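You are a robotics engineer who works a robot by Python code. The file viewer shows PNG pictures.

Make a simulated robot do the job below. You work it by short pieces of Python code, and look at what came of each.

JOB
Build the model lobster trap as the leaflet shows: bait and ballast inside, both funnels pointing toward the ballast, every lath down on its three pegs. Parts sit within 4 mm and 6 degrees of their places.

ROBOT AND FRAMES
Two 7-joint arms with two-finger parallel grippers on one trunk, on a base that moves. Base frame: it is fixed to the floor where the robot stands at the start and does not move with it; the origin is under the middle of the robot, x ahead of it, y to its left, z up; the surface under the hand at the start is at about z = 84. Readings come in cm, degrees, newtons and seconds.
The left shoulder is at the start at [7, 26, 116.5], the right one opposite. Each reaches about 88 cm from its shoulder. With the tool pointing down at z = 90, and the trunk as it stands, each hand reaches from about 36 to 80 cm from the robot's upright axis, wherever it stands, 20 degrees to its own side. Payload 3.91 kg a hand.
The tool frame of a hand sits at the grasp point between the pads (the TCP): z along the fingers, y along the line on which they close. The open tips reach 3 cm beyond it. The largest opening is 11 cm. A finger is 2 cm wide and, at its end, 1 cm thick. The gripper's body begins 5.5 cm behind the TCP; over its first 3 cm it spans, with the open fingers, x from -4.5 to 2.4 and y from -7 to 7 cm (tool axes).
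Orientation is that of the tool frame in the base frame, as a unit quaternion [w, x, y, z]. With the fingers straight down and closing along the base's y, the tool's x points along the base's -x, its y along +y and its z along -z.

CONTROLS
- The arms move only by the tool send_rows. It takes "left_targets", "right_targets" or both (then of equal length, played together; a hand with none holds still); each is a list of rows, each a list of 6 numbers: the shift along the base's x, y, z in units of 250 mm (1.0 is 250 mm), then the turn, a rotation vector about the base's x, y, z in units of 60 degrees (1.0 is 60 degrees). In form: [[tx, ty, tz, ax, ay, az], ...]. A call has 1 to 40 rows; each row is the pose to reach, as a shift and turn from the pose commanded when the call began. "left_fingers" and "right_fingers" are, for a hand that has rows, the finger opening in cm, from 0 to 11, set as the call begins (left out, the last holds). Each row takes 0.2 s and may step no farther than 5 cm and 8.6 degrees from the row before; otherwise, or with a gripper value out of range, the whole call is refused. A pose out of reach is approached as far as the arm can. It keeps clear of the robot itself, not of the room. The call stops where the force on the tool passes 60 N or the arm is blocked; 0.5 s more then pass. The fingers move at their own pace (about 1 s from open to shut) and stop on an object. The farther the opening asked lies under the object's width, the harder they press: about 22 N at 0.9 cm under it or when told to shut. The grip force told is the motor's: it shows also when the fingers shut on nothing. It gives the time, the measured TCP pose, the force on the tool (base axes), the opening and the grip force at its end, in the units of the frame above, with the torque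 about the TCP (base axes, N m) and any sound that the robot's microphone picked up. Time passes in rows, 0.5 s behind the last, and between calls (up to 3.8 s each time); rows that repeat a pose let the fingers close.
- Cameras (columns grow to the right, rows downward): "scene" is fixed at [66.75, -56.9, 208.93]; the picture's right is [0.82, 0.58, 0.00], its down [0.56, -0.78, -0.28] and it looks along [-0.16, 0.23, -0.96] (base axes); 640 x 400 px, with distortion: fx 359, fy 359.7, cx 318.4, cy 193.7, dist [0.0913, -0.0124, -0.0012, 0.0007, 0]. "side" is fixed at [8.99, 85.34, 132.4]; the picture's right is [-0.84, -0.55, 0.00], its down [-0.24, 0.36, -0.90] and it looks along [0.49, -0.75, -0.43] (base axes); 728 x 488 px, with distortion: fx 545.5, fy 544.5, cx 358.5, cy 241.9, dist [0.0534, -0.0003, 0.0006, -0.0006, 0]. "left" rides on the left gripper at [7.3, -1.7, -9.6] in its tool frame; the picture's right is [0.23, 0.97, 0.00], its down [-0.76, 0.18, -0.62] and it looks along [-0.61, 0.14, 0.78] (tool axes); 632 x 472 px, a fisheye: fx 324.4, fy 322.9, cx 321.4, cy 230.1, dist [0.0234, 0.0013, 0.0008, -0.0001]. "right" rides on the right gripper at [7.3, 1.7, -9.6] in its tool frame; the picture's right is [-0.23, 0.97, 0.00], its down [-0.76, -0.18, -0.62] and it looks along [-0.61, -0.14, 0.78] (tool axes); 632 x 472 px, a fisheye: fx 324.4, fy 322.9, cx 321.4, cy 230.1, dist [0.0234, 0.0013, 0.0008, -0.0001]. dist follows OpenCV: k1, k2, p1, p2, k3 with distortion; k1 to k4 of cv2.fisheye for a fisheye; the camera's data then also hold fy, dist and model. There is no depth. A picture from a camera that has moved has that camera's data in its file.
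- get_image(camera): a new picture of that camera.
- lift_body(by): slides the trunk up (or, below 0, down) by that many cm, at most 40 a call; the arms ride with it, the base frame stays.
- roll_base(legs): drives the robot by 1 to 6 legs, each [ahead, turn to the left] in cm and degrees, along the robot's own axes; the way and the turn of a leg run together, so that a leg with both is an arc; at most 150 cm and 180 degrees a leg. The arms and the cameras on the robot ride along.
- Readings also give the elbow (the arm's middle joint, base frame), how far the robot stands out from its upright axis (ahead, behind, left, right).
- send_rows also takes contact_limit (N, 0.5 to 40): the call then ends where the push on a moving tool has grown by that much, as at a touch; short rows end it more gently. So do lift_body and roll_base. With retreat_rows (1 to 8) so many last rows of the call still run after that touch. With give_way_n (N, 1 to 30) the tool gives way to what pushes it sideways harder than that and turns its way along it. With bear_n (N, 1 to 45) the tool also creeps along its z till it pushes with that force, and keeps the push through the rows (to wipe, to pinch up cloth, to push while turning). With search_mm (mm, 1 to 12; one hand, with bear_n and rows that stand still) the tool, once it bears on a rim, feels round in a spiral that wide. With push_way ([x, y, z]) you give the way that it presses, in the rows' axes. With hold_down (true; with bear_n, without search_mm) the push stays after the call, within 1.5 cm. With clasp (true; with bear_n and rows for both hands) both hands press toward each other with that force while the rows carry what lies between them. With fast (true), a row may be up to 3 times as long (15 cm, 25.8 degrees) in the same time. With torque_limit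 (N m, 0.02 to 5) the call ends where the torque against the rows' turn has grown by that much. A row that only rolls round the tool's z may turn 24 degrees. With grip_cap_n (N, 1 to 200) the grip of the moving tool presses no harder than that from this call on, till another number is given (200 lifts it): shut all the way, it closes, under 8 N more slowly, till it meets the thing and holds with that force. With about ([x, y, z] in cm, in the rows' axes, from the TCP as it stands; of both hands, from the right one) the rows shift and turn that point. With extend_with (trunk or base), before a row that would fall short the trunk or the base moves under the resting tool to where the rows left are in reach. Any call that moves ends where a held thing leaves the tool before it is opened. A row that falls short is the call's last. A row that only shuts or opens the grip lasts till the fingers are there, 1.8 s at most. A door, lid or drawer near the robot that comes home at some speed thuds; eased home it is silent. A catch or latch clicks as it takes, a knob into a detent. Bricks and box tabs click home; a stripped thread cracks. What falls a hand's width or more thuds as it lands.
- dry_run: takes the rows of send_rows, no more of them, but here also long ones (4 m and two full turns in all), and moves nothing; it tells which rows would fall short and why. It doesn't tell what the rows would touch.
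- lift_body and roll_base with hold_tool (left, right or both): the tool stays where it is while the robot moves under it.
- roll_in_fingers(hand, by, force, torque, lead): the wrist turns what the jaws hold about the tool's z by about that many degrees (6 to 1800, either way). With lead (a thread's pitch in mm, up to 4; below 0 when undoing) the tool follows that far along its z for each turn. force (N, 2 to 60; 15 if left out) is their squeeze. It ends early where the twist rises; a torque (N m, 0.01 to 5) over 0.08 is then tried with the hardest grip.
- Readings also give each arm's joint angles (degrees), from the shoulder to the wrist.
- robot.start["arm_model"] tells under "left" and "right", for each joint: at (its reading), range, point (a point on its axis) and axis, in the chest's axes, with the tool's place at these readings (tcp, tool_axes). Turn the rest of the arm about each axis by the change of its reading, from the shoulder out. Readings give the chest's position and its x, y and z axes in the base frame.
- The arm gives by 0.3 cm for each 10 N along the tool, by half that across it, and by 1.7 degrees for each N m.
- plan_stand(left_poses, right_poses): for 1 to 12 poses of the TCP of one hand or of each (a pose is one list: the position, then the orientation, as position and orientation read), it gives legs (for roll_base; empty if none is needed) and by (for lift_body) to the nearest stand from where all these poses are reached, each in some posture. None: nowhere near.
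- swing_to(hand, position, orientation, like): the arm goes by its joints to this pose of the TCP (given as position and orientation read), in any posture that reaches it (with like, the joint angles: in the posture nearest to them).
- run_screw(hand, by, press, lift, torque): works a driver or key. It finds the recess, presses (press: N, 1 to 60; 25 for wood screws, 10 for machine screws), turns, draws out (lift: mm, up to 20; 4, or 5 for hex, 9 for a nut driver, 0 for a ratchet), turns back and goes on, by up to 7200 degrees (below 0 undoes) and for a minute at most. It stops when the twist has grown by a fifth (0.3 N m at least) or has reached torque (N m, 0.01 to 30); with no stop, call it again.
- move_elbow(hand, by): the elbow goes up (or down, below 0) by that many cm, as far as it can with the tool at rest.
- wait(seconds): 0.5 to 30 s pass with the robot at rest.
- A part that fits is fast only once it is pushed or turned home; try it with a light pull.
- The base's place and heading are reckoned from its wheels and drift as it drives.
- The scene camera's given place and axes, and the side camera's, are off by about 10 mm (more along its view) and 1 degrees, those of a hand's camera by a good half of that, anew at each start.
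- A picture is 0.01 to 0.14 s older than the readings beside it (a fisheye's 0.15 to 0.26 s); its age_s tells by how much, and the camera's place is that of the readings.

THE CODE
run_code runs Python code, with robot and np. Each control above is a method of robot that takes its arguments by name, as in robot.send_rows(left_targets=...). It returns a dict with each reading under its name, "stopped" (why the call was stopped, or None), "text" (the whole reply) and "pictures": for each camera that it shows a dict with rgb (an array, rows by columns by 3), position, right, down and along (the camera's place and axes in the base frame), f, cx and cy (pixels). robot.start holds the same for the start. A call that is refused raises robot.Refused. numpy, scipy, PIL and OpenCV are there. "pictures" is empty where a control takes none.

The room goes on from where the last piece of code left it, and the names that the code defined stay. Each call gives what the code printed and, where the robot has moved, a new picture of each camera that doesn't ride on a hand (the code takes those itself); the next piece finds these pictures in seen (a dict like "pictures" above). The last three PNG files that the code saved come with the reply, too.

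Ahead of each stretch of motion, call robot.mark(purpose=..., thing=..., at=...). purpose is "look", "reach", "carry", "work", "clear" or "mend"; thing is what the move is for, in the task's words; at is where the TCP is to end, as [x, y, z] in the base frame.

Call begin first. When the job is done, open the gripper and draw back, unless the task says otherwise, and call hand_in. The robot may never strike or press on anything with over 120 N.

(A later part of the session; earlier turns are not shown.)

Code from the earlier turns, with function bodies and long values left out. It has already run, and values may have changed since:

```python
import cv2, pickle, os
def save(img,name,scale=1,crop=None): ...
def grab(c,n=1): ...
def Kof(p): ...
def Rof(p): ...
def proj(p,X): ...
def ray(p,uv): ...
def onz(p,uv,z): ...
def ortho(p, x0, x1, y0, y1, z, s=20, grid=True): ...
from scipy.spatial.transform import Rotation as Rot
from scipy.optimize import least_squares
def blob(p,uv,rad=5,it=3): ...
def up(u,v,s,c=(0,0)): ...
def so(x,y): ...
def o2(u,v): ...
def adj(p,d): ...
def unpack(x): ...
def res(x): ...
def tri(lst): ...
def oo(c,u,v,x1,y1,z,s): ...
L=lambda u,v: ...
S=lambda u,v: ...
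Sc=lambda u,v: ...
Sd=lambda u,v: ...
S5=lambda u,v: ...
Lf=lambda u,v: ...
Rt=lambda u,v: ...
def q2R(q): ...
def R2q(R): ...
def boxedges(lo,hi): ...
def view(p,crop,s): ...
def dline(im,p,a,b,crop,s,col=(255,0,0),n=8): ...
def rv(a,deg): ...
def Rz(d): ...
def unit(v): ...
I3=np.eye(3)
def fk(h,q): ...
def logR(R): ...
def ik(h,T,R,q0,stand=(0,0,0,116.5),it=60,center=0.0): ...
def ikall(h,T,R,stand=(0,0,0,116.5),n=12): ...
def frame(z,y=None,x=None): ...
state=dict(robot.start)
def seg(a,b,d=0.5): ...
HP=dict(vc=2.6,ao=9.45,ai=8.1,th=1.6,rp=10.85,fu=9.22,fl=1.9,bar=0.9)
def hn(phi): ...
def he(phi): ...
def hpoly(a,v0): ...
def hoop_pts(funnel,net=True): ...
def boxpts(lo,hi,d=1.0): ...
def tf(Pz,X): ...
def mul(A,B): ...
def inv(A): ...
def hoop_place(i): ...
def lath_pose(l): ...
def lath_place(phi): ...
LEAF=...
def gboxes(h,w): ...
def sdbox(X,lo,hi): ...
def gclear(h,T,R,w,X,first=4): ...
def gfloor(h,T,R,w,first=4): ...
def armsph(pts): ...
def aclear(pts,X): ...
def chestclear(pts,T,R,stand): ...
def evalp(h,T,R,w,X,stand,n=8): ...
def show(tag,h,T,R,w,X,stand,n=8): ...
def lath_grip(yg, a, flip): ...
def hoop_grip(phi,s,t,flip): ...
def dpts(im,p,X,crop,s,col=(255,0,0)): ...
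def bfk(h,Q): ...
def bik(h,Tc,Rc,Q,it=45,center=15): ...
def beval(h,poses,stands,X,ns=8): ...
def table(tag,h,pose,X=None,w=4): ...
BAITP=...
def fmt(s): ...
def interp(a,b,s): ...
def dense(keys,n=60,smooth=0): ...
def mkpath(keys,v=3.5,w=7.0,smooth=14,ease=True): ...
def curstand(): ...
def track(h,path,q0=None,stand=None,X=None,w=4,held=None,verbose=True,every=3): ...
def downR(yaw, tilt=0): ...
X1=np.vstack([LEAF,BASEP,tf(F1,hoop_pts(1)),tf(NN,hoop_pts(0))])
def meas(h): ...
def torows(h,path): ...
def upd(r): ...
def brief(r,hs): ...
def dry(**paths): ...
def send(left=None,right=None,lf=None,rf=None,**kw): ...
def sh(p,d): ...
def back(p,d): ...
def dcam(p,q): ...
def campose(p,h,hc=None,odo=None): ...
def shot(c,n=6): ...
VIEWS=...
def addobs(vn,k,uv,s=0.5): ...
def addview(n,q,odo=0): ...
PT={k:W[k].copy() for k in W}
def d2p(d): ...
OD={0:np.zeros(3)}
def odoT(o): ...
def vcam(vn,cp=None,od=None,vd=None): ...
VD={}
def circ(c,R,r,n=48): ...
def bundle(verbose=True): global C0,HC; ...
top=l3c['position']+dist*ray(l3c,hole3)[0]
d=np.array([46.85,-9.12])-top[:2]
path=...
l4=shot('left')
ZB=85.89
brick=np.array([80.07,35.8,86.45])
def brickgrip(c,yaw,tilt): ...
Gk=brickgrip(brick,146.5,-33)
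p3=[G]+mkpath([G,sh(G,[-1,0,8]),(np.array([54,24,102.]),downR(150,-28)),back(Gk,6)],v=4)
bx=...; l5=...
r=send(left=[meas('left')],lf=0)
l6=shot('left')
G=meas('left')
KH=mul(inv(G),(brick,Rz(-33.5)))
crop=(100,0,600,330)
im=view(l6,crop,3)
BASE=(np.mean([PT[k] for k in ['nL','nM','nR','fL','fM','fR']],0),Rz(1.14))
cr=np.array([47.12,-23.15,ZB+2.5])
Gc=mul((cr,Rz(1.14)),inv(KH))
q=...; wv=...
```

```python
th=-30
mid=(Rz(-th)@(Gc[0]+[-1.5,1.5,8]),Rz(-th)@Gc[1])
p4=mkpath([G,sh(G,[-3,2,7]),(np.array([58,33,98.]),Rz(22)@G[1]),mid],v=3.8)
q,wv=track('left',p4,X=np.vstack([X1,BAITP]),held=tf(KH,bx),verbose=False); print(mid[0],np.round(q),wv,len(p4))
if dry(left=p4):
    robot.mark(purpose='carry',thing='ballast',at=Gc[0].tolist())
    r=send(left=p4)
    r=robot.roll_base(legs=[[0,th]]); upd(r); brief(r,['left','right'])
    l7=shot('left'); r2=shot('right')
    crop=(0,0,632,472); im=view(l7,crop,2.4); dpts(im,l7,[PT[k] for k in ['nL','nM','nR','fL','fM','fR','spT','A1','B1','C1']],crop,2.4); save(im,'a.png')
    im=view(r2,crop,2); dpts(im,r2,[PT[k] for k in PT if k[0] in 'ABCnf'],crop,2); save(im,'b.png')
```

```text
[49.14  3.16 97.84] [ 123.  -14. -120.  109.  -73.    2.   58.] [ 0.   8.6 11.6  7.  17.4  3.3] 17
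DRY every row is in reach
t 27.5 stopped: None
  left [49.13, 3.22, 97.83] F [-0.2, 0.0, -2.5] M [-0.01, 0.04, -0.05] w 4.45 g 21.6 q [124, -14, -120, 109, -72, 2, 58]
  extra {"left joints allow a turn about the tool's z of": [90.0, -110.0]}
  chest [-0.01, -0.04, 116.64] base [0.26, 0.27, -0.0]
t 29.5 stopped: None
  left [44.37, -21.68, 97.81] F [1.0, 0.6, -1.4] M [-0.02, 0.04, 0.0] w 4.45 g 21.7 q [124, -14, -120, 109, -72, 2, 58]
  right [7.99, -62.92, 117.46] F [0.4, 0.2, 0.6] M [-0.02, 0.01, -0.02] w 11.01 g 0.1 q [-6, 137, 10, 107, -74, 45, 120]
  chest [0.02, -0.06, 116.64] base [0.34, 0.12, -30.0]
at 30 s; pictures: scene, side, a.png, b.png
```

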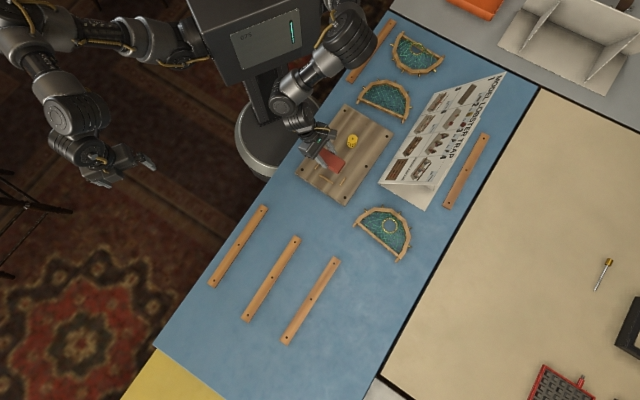

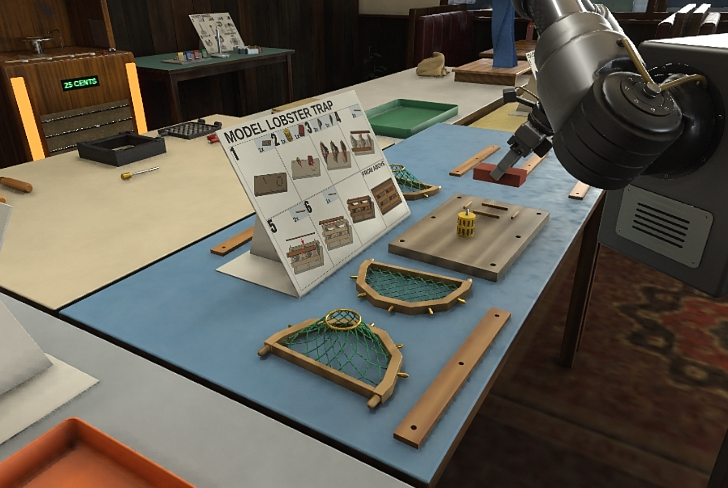

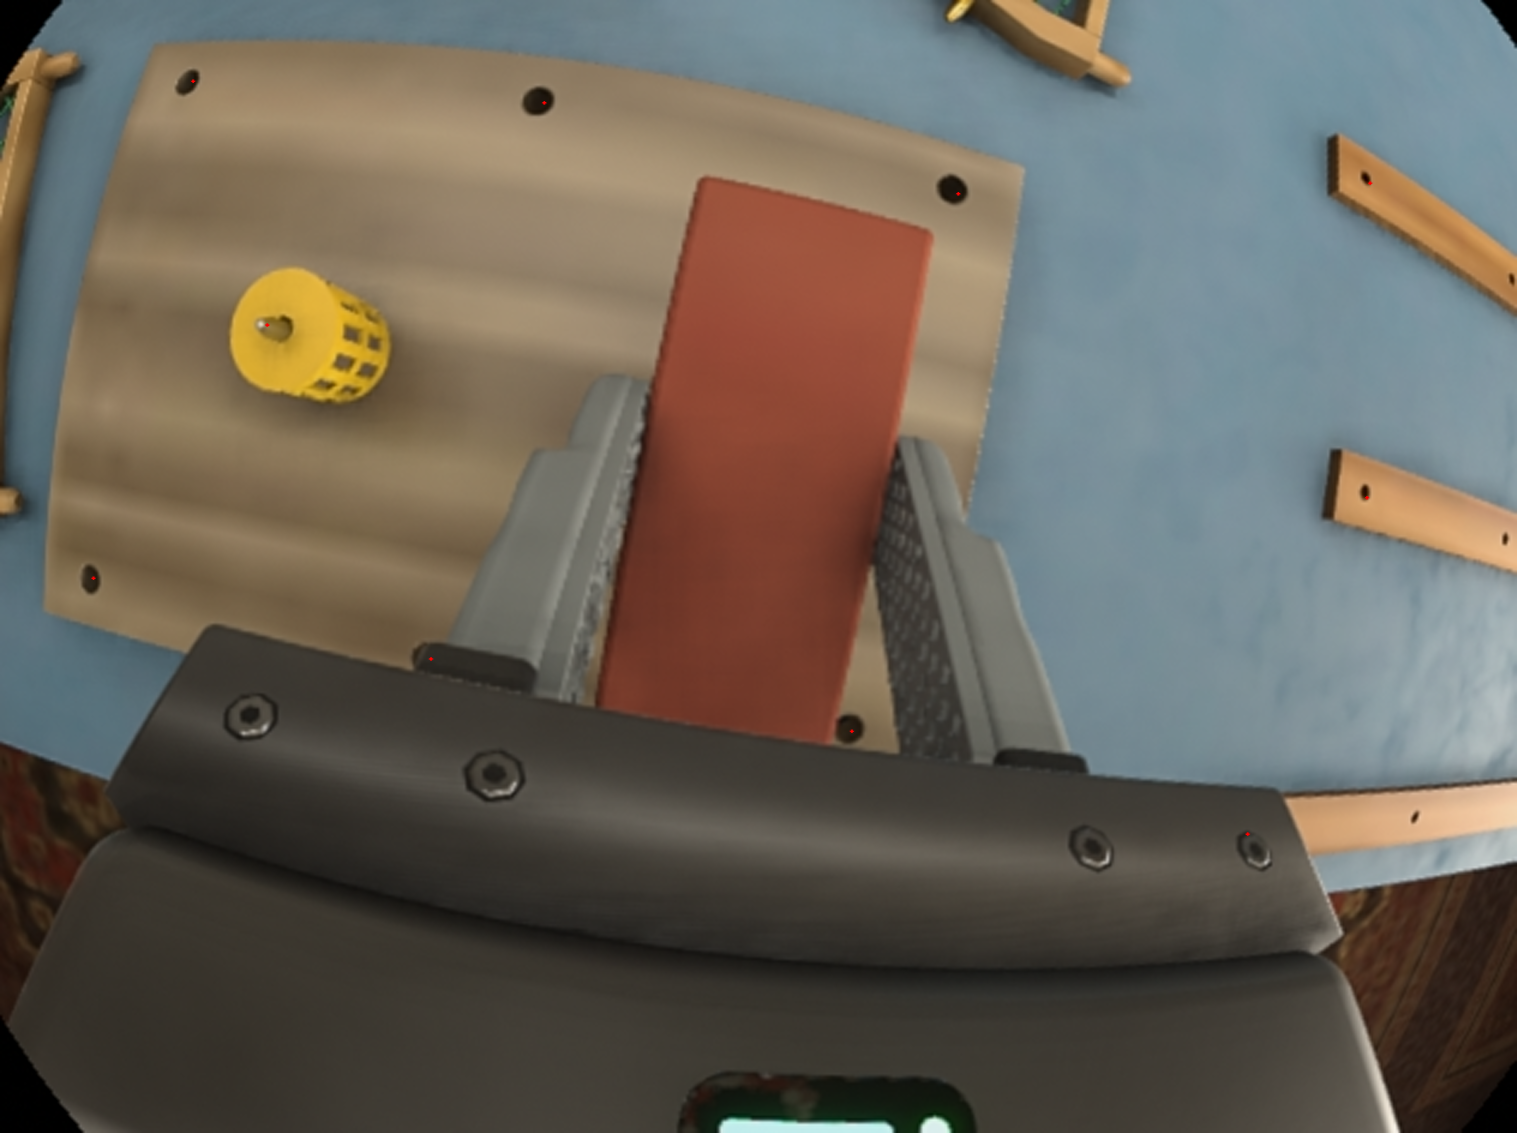

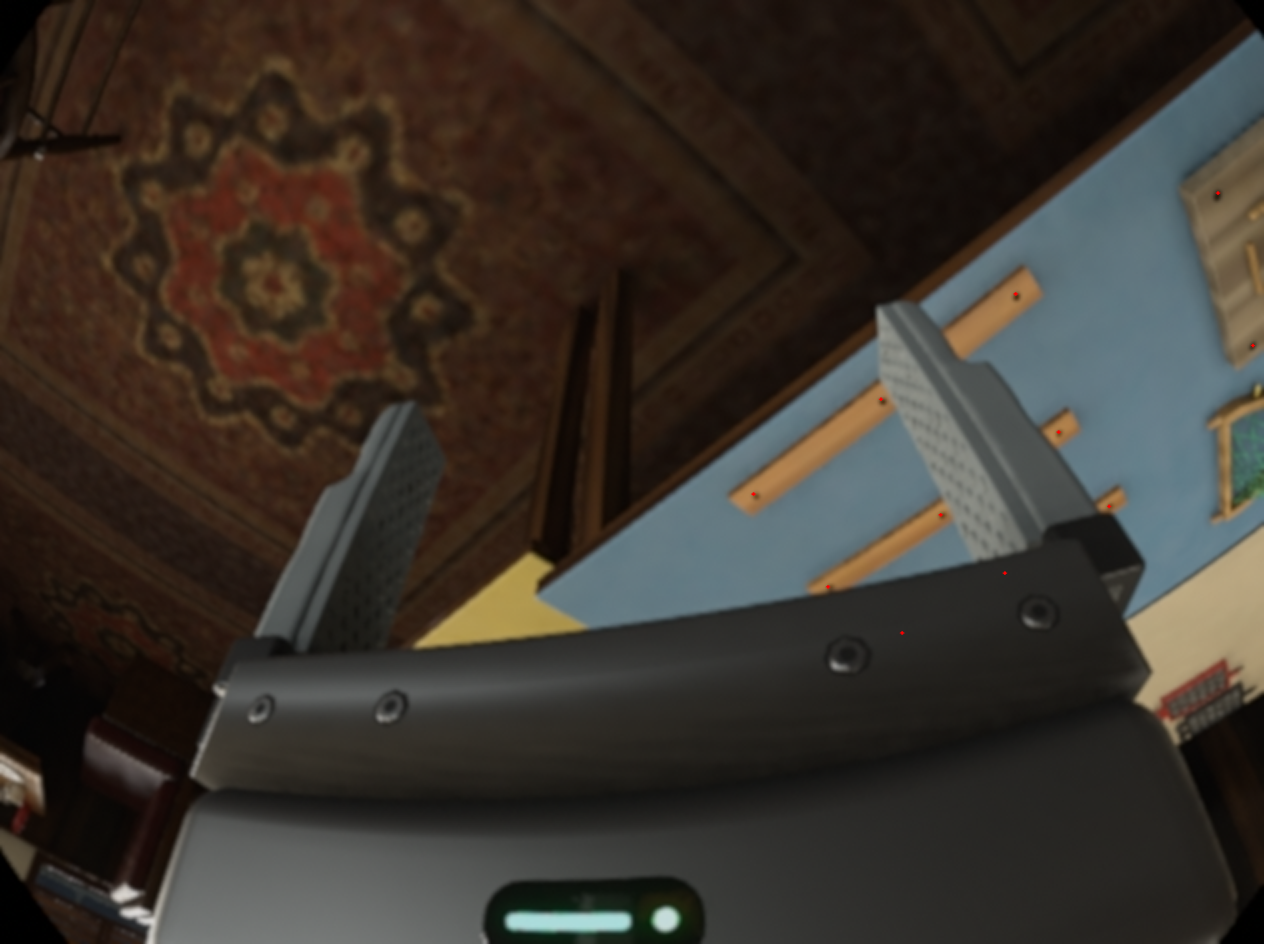

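```python
from scipy.ndimage import map_coordinates, gaussian_filter
def autoobs(vn,keys,rad,s=0.3):
    q=vcam(vn,vd=VD.get(vn))
    for k in keys:
        uv=proj(q,PT[k])[0]; rr=rad if np.isscalar(rad) else rad[k]
        b=blob(q,uv,rr,5); addobs(vn,k,b,s); print(k,np.round(b-uv,1),end=' ')
    print()
OD[1]=np.zeros(3); addview('l7',l7,1); addview('r2',r2,1)
autoobs('l7',['fL','fM','fR','nL','nR','B1','C1'],dict(fL=8,fM=10,fR=10,nL=8,nR=7,B1=5,C1=5))
autoobs('r2',['A1','A2','A3','B1','nR'],3,0.4)
bundle()
def occl(C,X,boxes,shrink=0.03):
    # True where the sight line from C to X passes through a box; boxes: (pose,lo,hi)
    hid=np.zeros(len(X),bool)
    for Pz,lo,hi in boxes:
        o=(C-Pz[0])@Pz[1]; d=(X-C)@Pz[1]; d=np.where(np.abs(d)<1e-9,1e-9,d)
        t1=(np.array(lo)+shrink-o)/d; t2=(np.array(hi)-shrink-o)/d
        tn=np.minimum(t1,t2).max(1); tx=np.maximum(t1,t2).min(1)
        hid|=(tn<tx)&(tx>0)&(tn<1)&(tn>0)
    return hid
def handboxes(h,pose=None,w=None,grow=0.15):
    pose=pose or meas(h); w=state[h+'_gripper_width'] if w is None else w
    return [(pose,np.array(lo)-grow,np.array(hi)+grow) for lo,hi in gboxes(h,w)[:6]]
def edge_samples(edges,d=0.25):
    X=[];Dr=[]
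    for a,b in edges:
        a=np.array(a,float); b=np.array(b,float); L=np.linalg.norm(b-a); n=max(1,int((L-0.3)/d))
        for s in (np.arange(n)+.5)/n: X.append(a+(b-a)*(0.15/L+s*(1-0.3/L))); Dr.append((b-a)/L)
    return np.array(X),np.array(Dr)
def find_edges(p,uv,nrm,rng_,thr=3):
    if 'lin' not in p: p['lin']=gaussian_filter(p['rgb'].astype(float),(0.5,0.5,0))
    s=np.arange(-rng_-1,rng_+1.01,0.25); tg=np.c_[-nrm[:,1],nrm[:,0]]; prof=0
    for o in (-1,0,1):
        pts=uv[:,None]+nrm[:,None]*s[None,:,None]+o*tg[:,None]
        prof=prof+np.stack([map_coordinates(p['lin'][:,:,c],[pts[...,1],pts[...,0]],order=1,mode='nearest') for c in range(3)],-1)/3
    g=np.linalg.norm(prof[:,4:]-prof[:,:-4],axis=2); ss=s[2:-2]
    pk=np.zeros_like(g,bool); pk[:,1:-1]=(g[:,1:-1]>=g[:,2:])&(g[:,1:-1]>=g[:,:-2])
    sc=np.where(pk,np.sqrt(g)*np.exp(-0.5*(ss/rng_)**2),0); i=sc.argmax(1); ar=np.arange(len(i)); i=np.clip(i,2,len(ss)-3)
    wv=np.stack([g[ar,i+k] for k in (-2,-1,0,1,2)],1); wv=wv-wv.min(1,keepdims=True)+1e-6
    off=ss[i]+0.25*(wv@np.arange(-2,3))/wv.sum(1)
    return off,(sc.max(1)>0)&(g[ar,i]>thr)
def dpose(Pz,x): return (Pz[0]+Pz[1]@x[:3],Pz[1]@Rot.from_rotvec(np.radians(x[3:6])).as_matrix())
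def fit_edges(P0_,edges,own,cams,sig,other=(),ranges=(5,3,2,1.5),extra=None,d=0.25,draw=None):
    X,Dr=edge_samples(edges,d); x=np.zeros(6); sig=np.array(sig,float)
    for rg in ranges:
        Pz=dpose(P0_,x); data=[]
        for p in cams:
            Xw=tf(Pz,X); vis=~occl(p['position'],Xw,[(mul(Pz,b[0]),b[1],b[2]) for b in own]+list(other))
            uv=proj(p,Xw); t=proj(p,tf(Pz,X+0.05*Dr))-uv; tl=np.linalg.norm(t,axis=1); t/=tl[:,None]+1e-9; n=np.c_[-t[:,1],t[:,0]]
            H,Wd=p['rgb'].shape[:2]; vis&=(uv[:,0]>4)&(uv[:,1]>4)&(uv[:,0]<Wd-5)&(uv[:,1]<H-5)
            if p['model']=='fisheye': vis&=np.hypot(uv[:,0]-p['cx'],uv[:,1]-p['cy'])<345
            else: vis&=(Xw-p['position'])@p['along']>0
            if not vis.any(): continue
            off,ok=find_edges(p,uv[vis],n[vis],rg if p['model']=='fisheye' else min(rg,2))
            wgt=np.minimum(1,np.sqrt(tl[vis][ok]/0.05*d/3))
            data.append((p,X[vis][ok],(uv[vis]+n[vis]*off[:,None])[ok],n[vis][ok],wgt))
        def rs(x):
            Pz=dpose(P0_,x); r=[((proj(p,tf(Pz,Xo))-u)*n).sum(1)/0.5*w for p,Xo,u,n,w in data]+[x/sig]
            if extra: r.append(extra(Pz))
            return np.concatenate(r)
        s=least_squares(rs,x,loss='cauchy'); x=s.x
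    Pz=dpose(P0_,x)
    print('fit d',x,'n',[len(a[1]) for a in data],'med px',[round(float(np.median(np.abs(((proj(p,tf(Pz,Xo))-u)*n).sum(1)))),2) for p,Xo,u,n,w in data if len(u)])
    global LASTFIT; LASTFIT=(Pz,data)
    return Pz
def drawfit(names=('a.png','b.png','c.png'),size=1300,extraX=None):
    Pz,data=LASTFIT
    for (p,Xo,u,n,w),nm in zip([a for a in data if len(a[1])],names):
        uv=proj(p,tf(Pz,Xo)); al=uv if extraX is None else np.vstack([uv,proj(p,extraX)]); H,Wd=p['rgb'].shape[:2]
        crop=(int(max(0,al[:,0].min()-20)),int(max(0,al[:,1].min()-20)),int(min(Wd,al[:,0].max()+20)),int(min(H,al[:,1].max()+20)))
        s=min(14,size/max(crop[2]-crop[0],(crop[3]-crop[1])*1.2)); im=view(p,crop,s); dpts(im,p,tf(Pz,Xo),crop,s)
        if extraX is not None: dpts(im,p,extraX,crop,s,(0,255,255))
        save(im,nm)
ID=(np.zeros(3),I3)
ODO=odoT(OD[1]); l7c=vcam('l7',vd=VD['l7']); sd=shot('side'); G=mul(ODO,meas('left'))
lo,hi=(-4.93,-2.22,-2.5),(4.93,2.22,0)
Bk=fit_edges(mul(G,KH),boxedges(lo,hi),[(ID,lo,hi)],[l7c,sd],[.3,.3,.15,.7,1,1],handboxes('left',G,grow=0.05),ranges=(8,5,3,2))
drawfit(); print(Bk[0],Rot.from_matrix(Bk[1]).as_euler('xyz',degrees=True))
BASE=(np.mean([PT[k] for k in ['nL','nM','nR','fL','fM','fR']],0),Rz(np.degrees(np.arctan2((PT['nR']+PT['fR']-PT['nL']-PT['fL'])[0],-(PT['nR']+PT['fR']-PT['nL']-PT['fL'])[1]))))
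print(BASE[0],Rot.from_matrix(BASE[1]).as_euler('xyz',degrees=True))
l3c=vcam('l3',vd=VD['l3']); im=ortho(l3c,39,55,-29,-17,BASE[0][2]+.5,60)
for X in tf(BASE,boxpts((-5.12,-9.52-2.42,0),(5.12,-9.52+2.42,0.01),0.3)): cv2.circle(im,(int((-17-X[1])*60),int((55-X[0])*60)),1,(255,0,0),-1)
save(im,'c.png')
```

```text
fL [-1.8  0.5] fM [-2.3 -0.6] fR [-2.4 -1.7] nL [-1.   0.5] nR [-0.5 -1.4] B1 [-0.8 -2.3] C1 [-1.8 -2. ] 
A1 [0.5 1.5] A2 [1.1 1.3] A3 [1.5 1.3] B1 [0.4 0.8] nR [-0.3  1.5] 
rms 0.5067753898755575 n 320
scene [ 0.23  0.27 -0.45 -1.63 -0.37  0.04]
side [-0.13  0.27  0.2  -0.14 -0.58 -0.11]
left [ 0.2  -0.    0.07  0.23  0.12 -0.44]
right [ 0.01 -0.32 -0.28 -0.21  0.19  0.1 ]
l0 [ 0.03  0.05 -0.04 -0.09  0.1  -0.13]
r0 [ 0.01 -0.02  0.02 -0.04 -0.03  0.04]
l1 [ 0.16  0.    0.13  0.09 -0.09  0.36]
l2 [-0.1  -0.01 -0.06  0.    0.04 -0.09]
l3 [ 0.01 -0.01  0.02 -0.09 -0.07  0.01]
l5 [-0.05 -0.01 -0.    0.04 -0.01 -0.07]
l7 [ 0.   -0.02 -0.    0.06  0.05  0.03]
r2 [-0.01  0.   -0.03  0.01  0.06 -0.02]
odo {0: array([0., 0., 0.]), 1: array([-0.05,  0.15, -0.33])}
bad [('side', 'bk2', [1.6, -0.0])]
fit d [-0.11 -0.33 -0.1  -0.13  0.09  0.12] n [78, 160] med px [0.12, 0.17]
[ 45.57 -21.96  96.26] [-0.32  0.1   0.74]
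[ 46.9  -13.62  85.84] [0.   0.   1.13]
at 30 s; pictures: a.png, b.png, c.png
```

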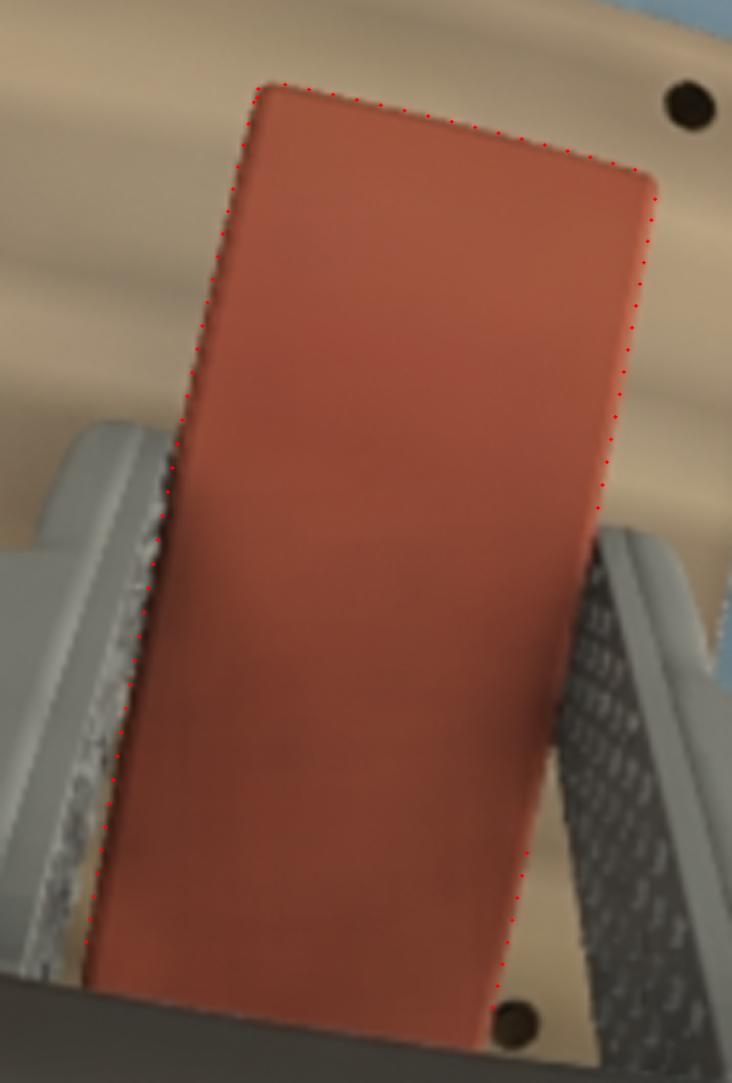

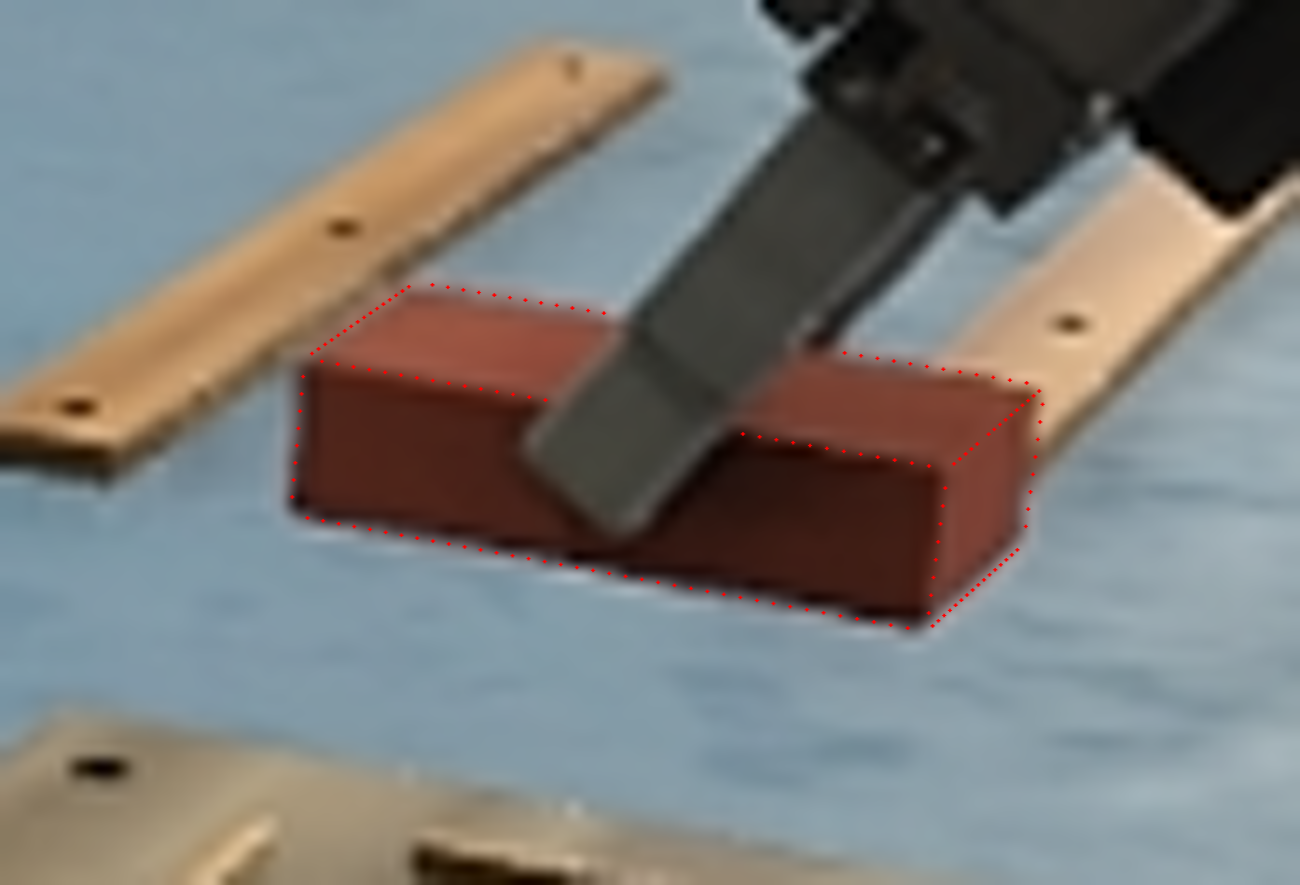

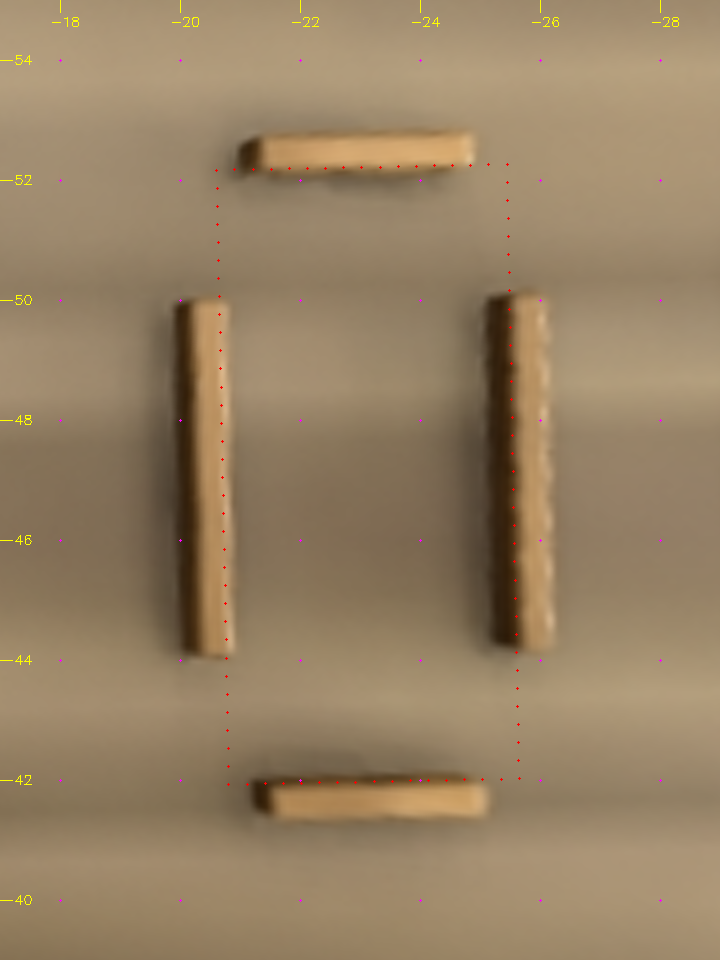

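```python
def toolfor(h,cur,tgt): return mul(inv(ODO),mul(tgt,mul(inv(cur),mul(ODO,meas(h)))))
Kt=mul(BASE,(np.array([0,-9.53,2.5]),I3)); Gt=toolfor('left',Bk,Kt); G=meas('left'); print(Gt[0]-G[0])
pa=mkpath([G,sh(Gt,[0,0,4]),sh(Gt,[0,0,1.6])],v=2.2,smooth=6)
pb=[sh(Gt,[0,0,z]) for z in (1.2,0.9,0.6,0.35,0.1,-0.15,-0.35)]
if dry(left=pa+pb):
    robot.mark(purpose='carry',thing='ballast',at=Gt[0].tolist())
    r=send(left=pa+pb,contact_limit=6); print(meas('left')[0]-Gt[0])
    l8=shot('left'); save(l8['rgb'],'a.png',2); sd=shot('side'); save(sd['rgb'],'b.png',8,(420,160,560,260))
```

```text
[ 1.52 -1.19 -7.92]
DRY every row is in reach
t 34.3 stopped: stopped in row 12 (left hand): the force on the tool changed by as much as was asked; the commanded pose now lies on the row's line, as far along as the tool got
  left [45.7, -22.87, 89.88] F [-0.5, 0.1, -1.9] M [0.04, 0.03, 0.0] w 4.45 g 22.1 q [113, -18, -128, 102, -71, -5, 57]
  extra {"left joints allow a turn about the tool's z of": [70.0, -110.0], 'stopped in row 12 (left hand)': "the force on the tool changed by as much as was asked; the commanded pose now lies on the row's line, as far along as the tool got"}
  chest [-0.06, -0.06, 116.63] base [0.34, 0.12, -30.0]
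[-0.19  0.   -0.01]
at 34 s; pictures: scene, side, a.png, b.png
```

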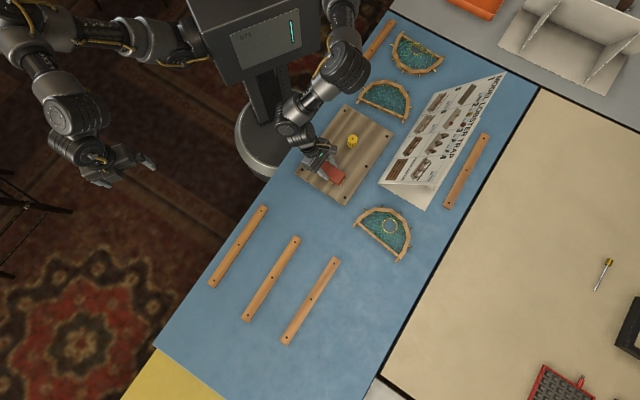

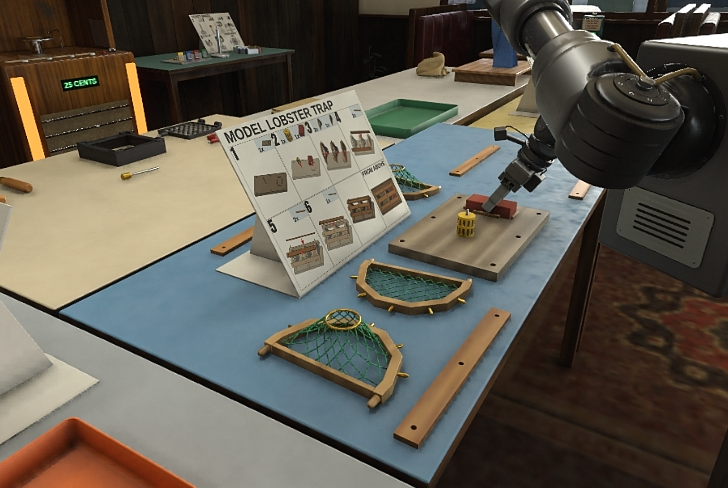

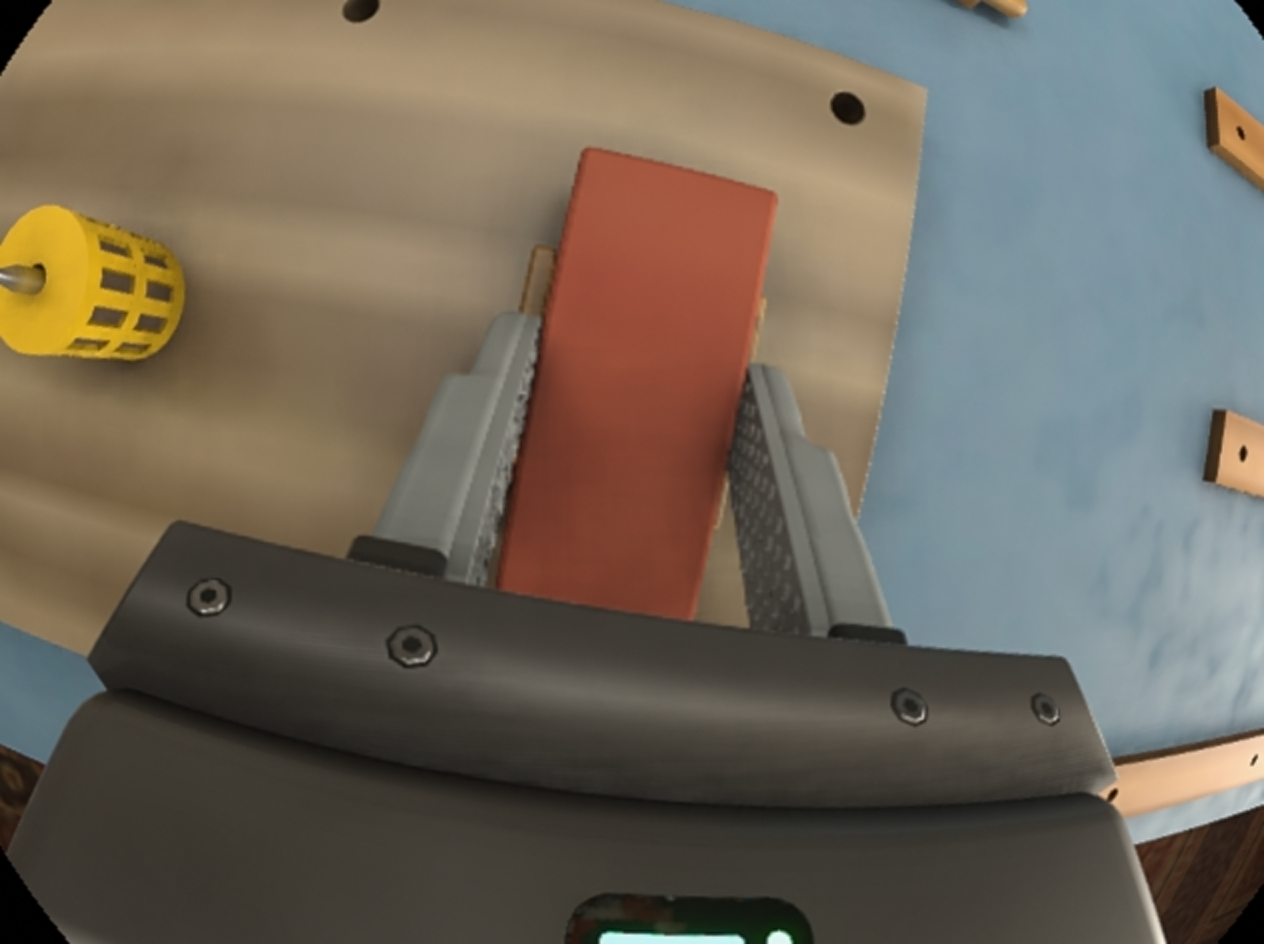

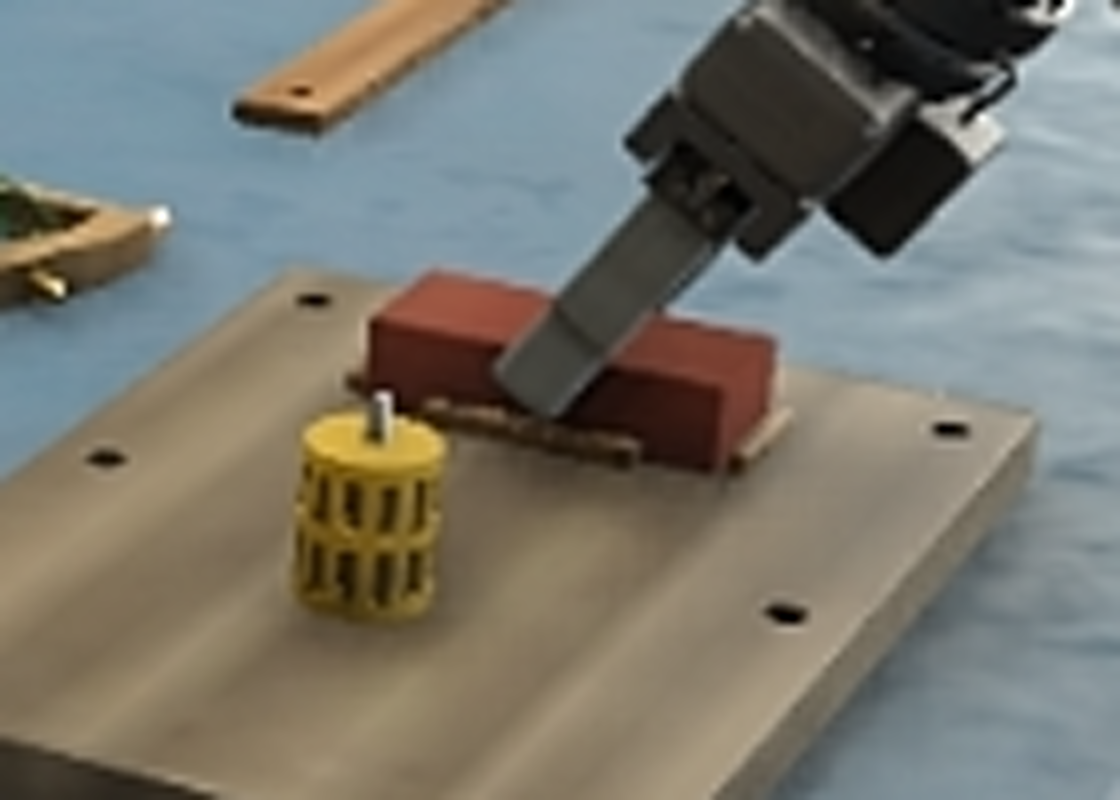

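```python
def hoop_model():
    E=[]; B=[]; t=HP['th']/2; c=np.array([0,HP['vc'],0])
    for a,v0 in ((HP['ao'],0),(HP['ai'],HP['bar'])):
        pl=hpoly(a,v0)
        for w in (-t,t):
            for i in range(len(pl)): E.append((pl[i]+[0,0,w],pl[(i+1)%len(pl)]+[0,0,w]))
    ro=HP['ao']/np.cos(np.radians(18)); ri=HP['ai']/np.cos(np.radians(18)); hl=HP['ao']*np.tan(np.radians(18))
    for s in (-1,1): E.append((np.array([s*ro,0,-t]),np.array([s*ro,0,t])))
    for p in range(-72,73,36): B.append(((c,np.c_[he(p),hn(p),[0,0,1]]),(-hl,HP['ai'],-t),(hl,HP['ao'],t)))
    B+=[(ID,(-ro,0,-t),(ro,HP['bar'],t)),(ID,(ri,0,-t),(ro,HP['vc'],t)),(ID,(-ro,0,-t),(-ri,HP['vc'],t))]
    return E,B
def hoop_marks():
    c=np.array([0,HP['vc'],0])
    return np.array([c+HP['rp']*hn(p) for p in range(-72,73,36)]+[[s*HP['fu']+a,-b,0] for s in (-1,1) for a,b in ((0,HP['fl']),(0,1))])
def vc_(n): return vcam(n,vd=VD.get(n))
def hb_(n): 
    v=VIEWS[n]; return handboxes(v['cam'],mul(odoT(OD[v['odo']]),v['tool']),v.get('w',11))
VIEWS['l0']['tool']=(np.array(robot.start['left_position']),q2R(robot.start['left_orientation'])); VIEWS['r0']['tool']=(np.array(robot.start['right_position']),q2R(robot.start['right_orientation']))
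VIEWS['l1']['w']=7; VIEWS['l2']['w']=3.2; VIEWS['l3']['w']=3.2
ZT=BASE[0][2]-1.95
E_,B_=hoop_model()
NN=(np.array([48.0,9.1,ZT+.8]),Rz(7.7))
cN=[vc_('l3'),vc_('l0'),vc_('l1'),vc_('side')]
def fitmulti(P_,cs,ns):
    # occlusion differs per view: blank by dropping hidden samples per camera
    return None
def fit2(P0_,cams_others,sig,**kw):
    global occl
    o0=occl; mp={tuple(np.round(p['position'],3)):o for p,o in cams_others}
    def oc(C,X,boxes,shrink=0.03): return o0(C,X,list(boxes)+list(mp.get(tuple(np.round(C,3)),[])),shrink)
    occl=oc
    try:
        E_,B_=kw.pop('model',None) or hoop_model(); return fit_edges(P0_,E_,B_,[p for p,o in cams_others],sig,**kw)
    finally: occl=o0
NN=fit2(NN,[(vc_(n),hb_(n)) for n in ('l3','l0','l1')]+[(vc_('side'),[])],[.3,.3,.1,.05,.05,1.5],ranges=(3,2,1.5))
# shape parameters
def shape_fit():
    keys=['vc','ao','ai','th','bar']; Pz,data=LASTFIT; X0,_=edge_samples(hoop_model()[0]); E0=hoop_model()[0]
    # express samples as (edge, fraction)
    idx=[]
    for p,Xo,u,n,w in data:
        A=np.array([e[0] for e in E0]); Bv=np.array([e[1]-e[0] for e in E0])
        s=np.clip(((Xo[:,None]-A)*Bv).sum(2)/(Bv**2).sum(1),0,1); dd=np.linalg.norm(Xo[:,None]-A-s[...,None]*Bv,axis=2); i=dd.argmin(1); idx.append((i,s[np.arange(len(i)),i]))
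    h0=np.array([HP[k] for k in keys])
    def rs(x):
        HP.update(zip(keys,h0+x[6:])); E=np.array(hoop_model()[0]); P_=dpose(Pz,x[:6])
        return np.concatenate([((proj(p,tf(P_,E[i,0]+(E[i,1]-E[i,0])*s[:,None]))-u)*n).sum(1)/0.5*w for (p,Xo,u,n,w),(i,s) in zip(data,idx)]+[x[:6]/np.array([.3,.3,.1,.05,.05,1.5]),x[6:]/0.2])
    s=least_squares(rs,np.zeros(11),loss='cauchy'); rs(s.x); print({k:round(float(v),3) for k,v in HP.items()}); return dpose(Pz,s.x[:6])
for i in range(2):
    NN=shape_fit(); NN=fit2(NN,[(vc_(n),hb_(n)) for n in ('l3','l0','l1')]+[(vc_('side'),[])],[.3,.3,.1,.05,.05,1.5],ranges=(2,1.5))
def pr(n,Pz): print(n,np.round(Pz[0],2),np.round(Rot.from_matrix(Pz[1]).as_euler('xyz',degrees=True),2))
pr('N',NN); drawfit(extraX=tf(NN,hoop_marks()))
```

```text
fit d [ 0.04 -0.34 -0.02 -0.2   0.03  1.47] n [511, 431, 470, 565] med px [0.48, 0.26, 0.31, 0.15]
{'vc': 2.508, 'ao': 9.465, 'ai': 8.061, 'th': 1.499, 'rp': 10.85, 'fu': 9.22, 'fl': 1.9, 'bar': 0.792}
fit d [ 0.   -0.    0.   -0.01  0.01  0.02] n [512, 444, 469, 562] med px [0.15, 0.16, 0.14, 0.14]
{'vc': 2.507, 'ao': 9.468, 'ai': 8.061, 'th': 1.484, 'rp': 10.85, 'fu': 9.22, 'fl': 1.9, 'bar': 0.788}
fit d [-0. -0.  0. -0.  0.  0.] n [511, 446, 469, 563] med px [0.14, 0.16, 0.14, 0.14]
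N [48.08  8.84 84.72] [-0.21  0.05  9.23]
at 34 s; pictures: a.png, b.png, c.png
```

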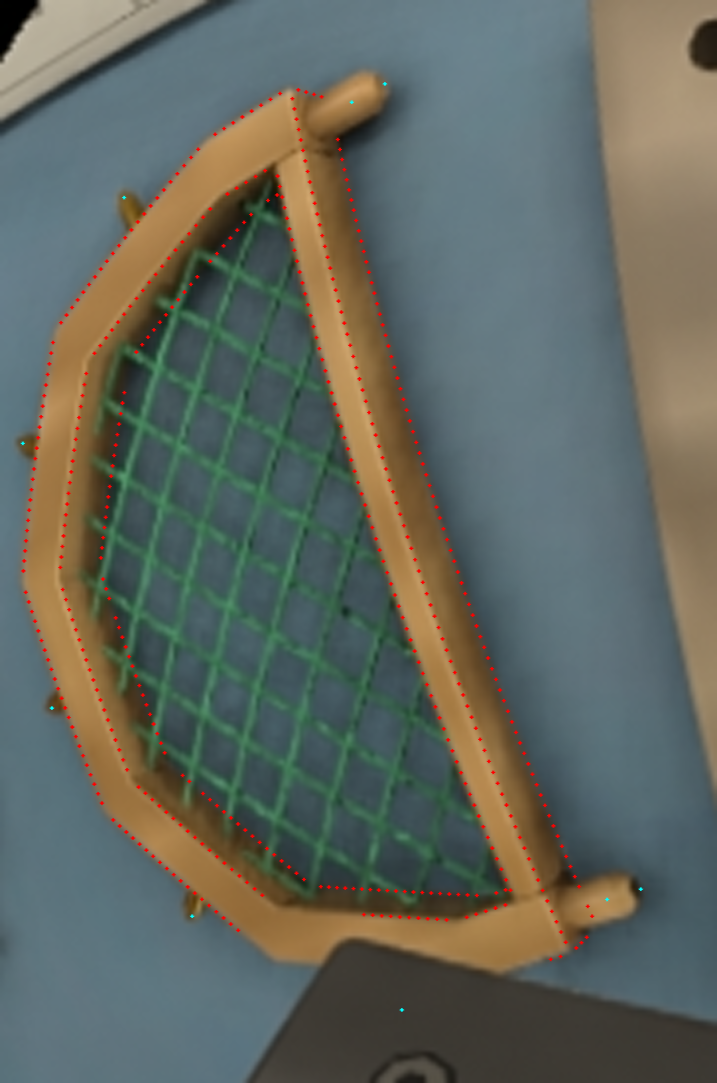

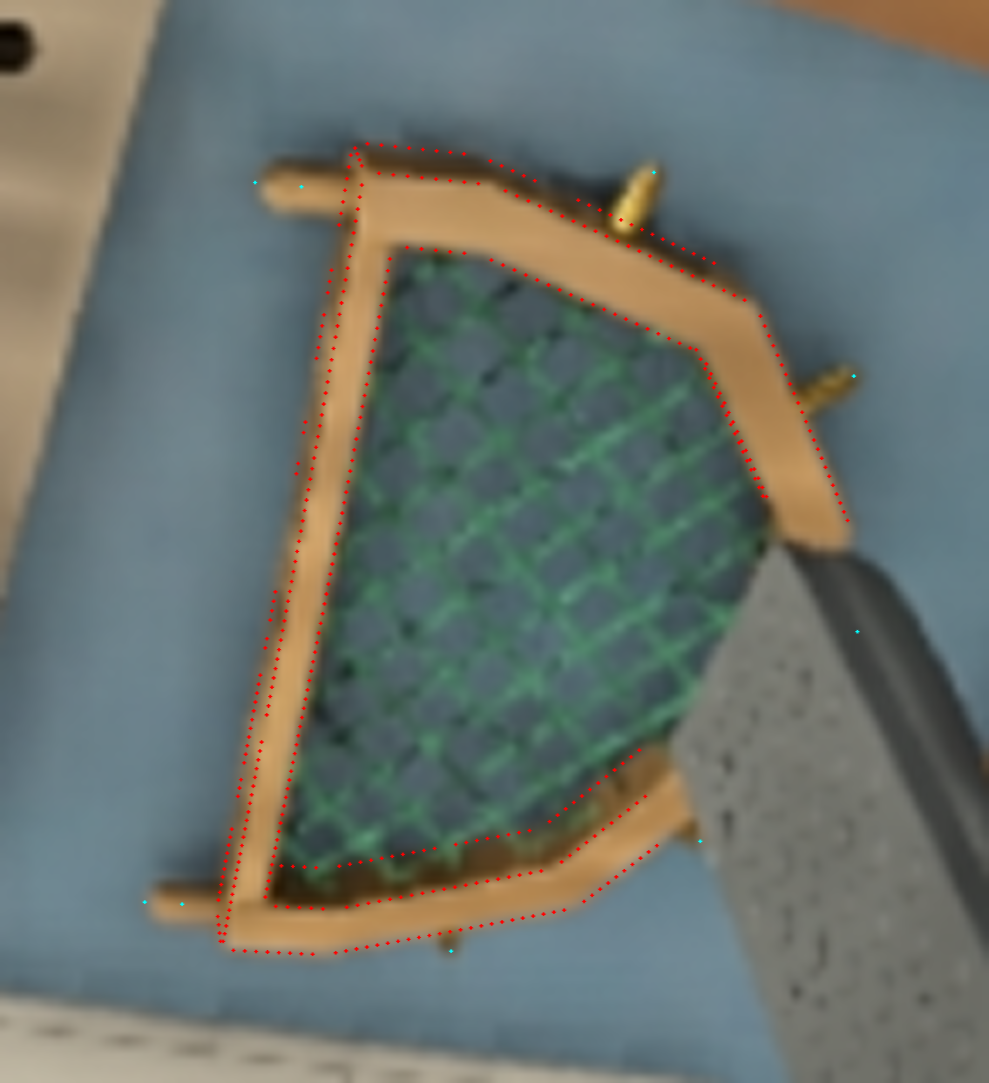

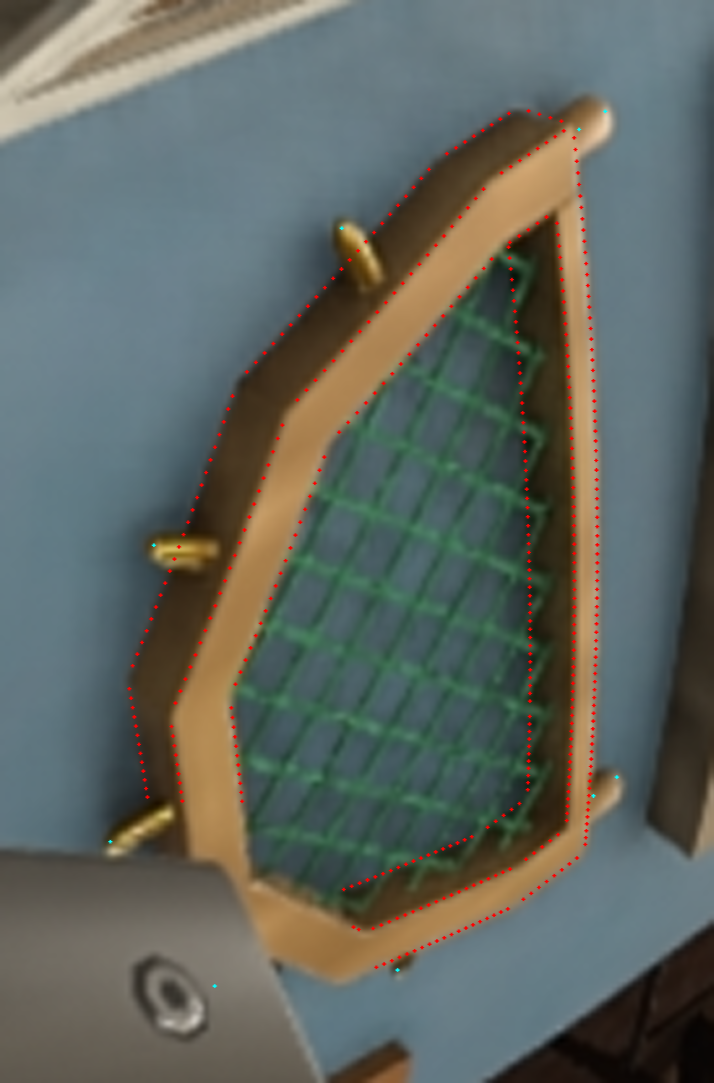

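```python
HP.update(vc=2.5,ao=9.47,ai=8.06,th=1.5,bar=0.8,fl=1.75,rp=10.95,fu=9.23); ZT=83.98
F1=fit2((np.array([46.35,39.75,ZT+.75]),Rz(179.3)),[(vc_('l0'),hb_('l0')),(vc_('side'),[]),(vc_('scene'),[])],[.3,.3,.05,.05,.05,1.5],ranges=(3,2,1.5)); pr('F1',F1)
l7c=vc_('l7')
F2=fit2((np.array([73.8,-33.4,ZT+.75]),Rz(-5.5)),[(vc_('scene'),[]),(l7c,[]),(vc_('r0'),hb_('r0'))],[.3,.3,.05,.05,.05,1.5],ranges=(3,2,1.5)); pr('F2',F2)
drawfit(names=('a.png','b.png'),size=800,extraX=tf(F2,hoop_marks()))
SP=13.95
def hoop_grip(phi,s,t,flip,gap=0.15):
    n=hn(phi); e=he(phi); z=-np.array([0,0,1.])*np.cos(np.radians(t))-e*np.sin(np.radians(t))
    R=frame(z,y=n*(-1 if flip else 1))
    tip=np.array([0,HP['vc'],0])+n*(HP['ao']+HP['ai'])/2+e*s+np.array([0,0,-0.75+gap+abs(np.sin(np.radians(t)))])
    return tip-3*z,R
# room for the fingers along the facet: peg and next facet
def fingerroom(phi,s,t):
    T,R=hoop_grip(phi,s,t,0); P_=np.array([[x,0,z] for x in np.linspace(-1,1,21) for z in np.linspace(-2,3,101)])@R.T+T
    e=(P_-[0,HP['vc'],0])@he(phi); w=P_[:,2]; m=w<0.75
    return round(e[m].min(),2),round(e[m].max(),2),'peg',round(np.hypot(e,w).min()-0.28,2),'area',round(m.mean()*10,2)
print('inner half',HP['ai']*np.tan(np.radians(18)))
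for phi,s,t in [(36,-1.5,0),(36,-1.45,0),(36,1.5,-25),(36,1.7,-25),(36,-1.2,-25),(36,-1.4,-25),(36,1.7,-20)]: print(phi,s,t,fingerroom(phi,s,t))
BAITP=tf(BASE,np.vstack([[[1.7*np.cos(a),4.5+1.7*np.sin(a),z] for a in np.arange(0,6.28,.4) for z in (0,2,4.2)],[[0,4.5,5.45]]]))
BRICKP=tf(BASE,boxpts((-4.95,-9.53-2.25,0),(4.95,-9.53+2.25,2.5)))
BASEP=tf(BASE,np.array([[x,y,0] for x in np.linspace(-10.9,10.9,15) for y in np.linspace(-16.4,16.4,22)]))
LEAF=LEAF+[-0.05,0.25,0]; IN=np.vstack([BAITP,BRICKP,BASEP,LEAF])
```

```text
fit d [ 0.12 -0.02 -0.04 -0.12  0.02  0.05] n [384, 568, 588] med px [0.2, 0.15, 0.16]
F1 [46.23 39.77 84.69] [ -0.12   0.02 179.35]
fit d [ 0.08  0.18 -0.05  0.02  0.    0.37] n [571, 57, 99] med px [0.25, 0.13, 0.16]
F2 [ 73.9  -33.23  84.68] [ 0.02  0.   -5.13]
inner half 2.618852751637225
36 -1.5 0 (np.float64(-2.5), np.float64(-0.5), 'peg', np.float64(0.22), 'area', np.float64(2.77))
36 -1.45 0 (np.float64(-2.45), np.float64(-0.45), 'peg', np.float64(0.17), 'area', np.float64(2.77))
36 1.5 -25 (np.float64(-0.02), np.float64(2.41), 'peg', np.float64(0.0), 'area', np.float64(2.07))
36 1.7 -25 (np.float64(0.18), np.float64(2.61), 'peg', np.float64(0.19), 'area', np.float64(2.07))
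36 -1.2 -25 (np.float64(-2.72), np.float64(-0.29), 'peg', np.float64(0.1), 'area', np.float64(2.07))
36 -1.4 -25 (np.float64(-2.92), np.float64(-0.49), 'peg', np.float64(0.27), 'area', np.float64(2.07))
36 1.7 -20 (np.float64(0.28), np.float64(2.64), 'peg', np.float64(0.23), 'area', np.float64(2.17))
at 34 s; pictures: a.png, b.png
```

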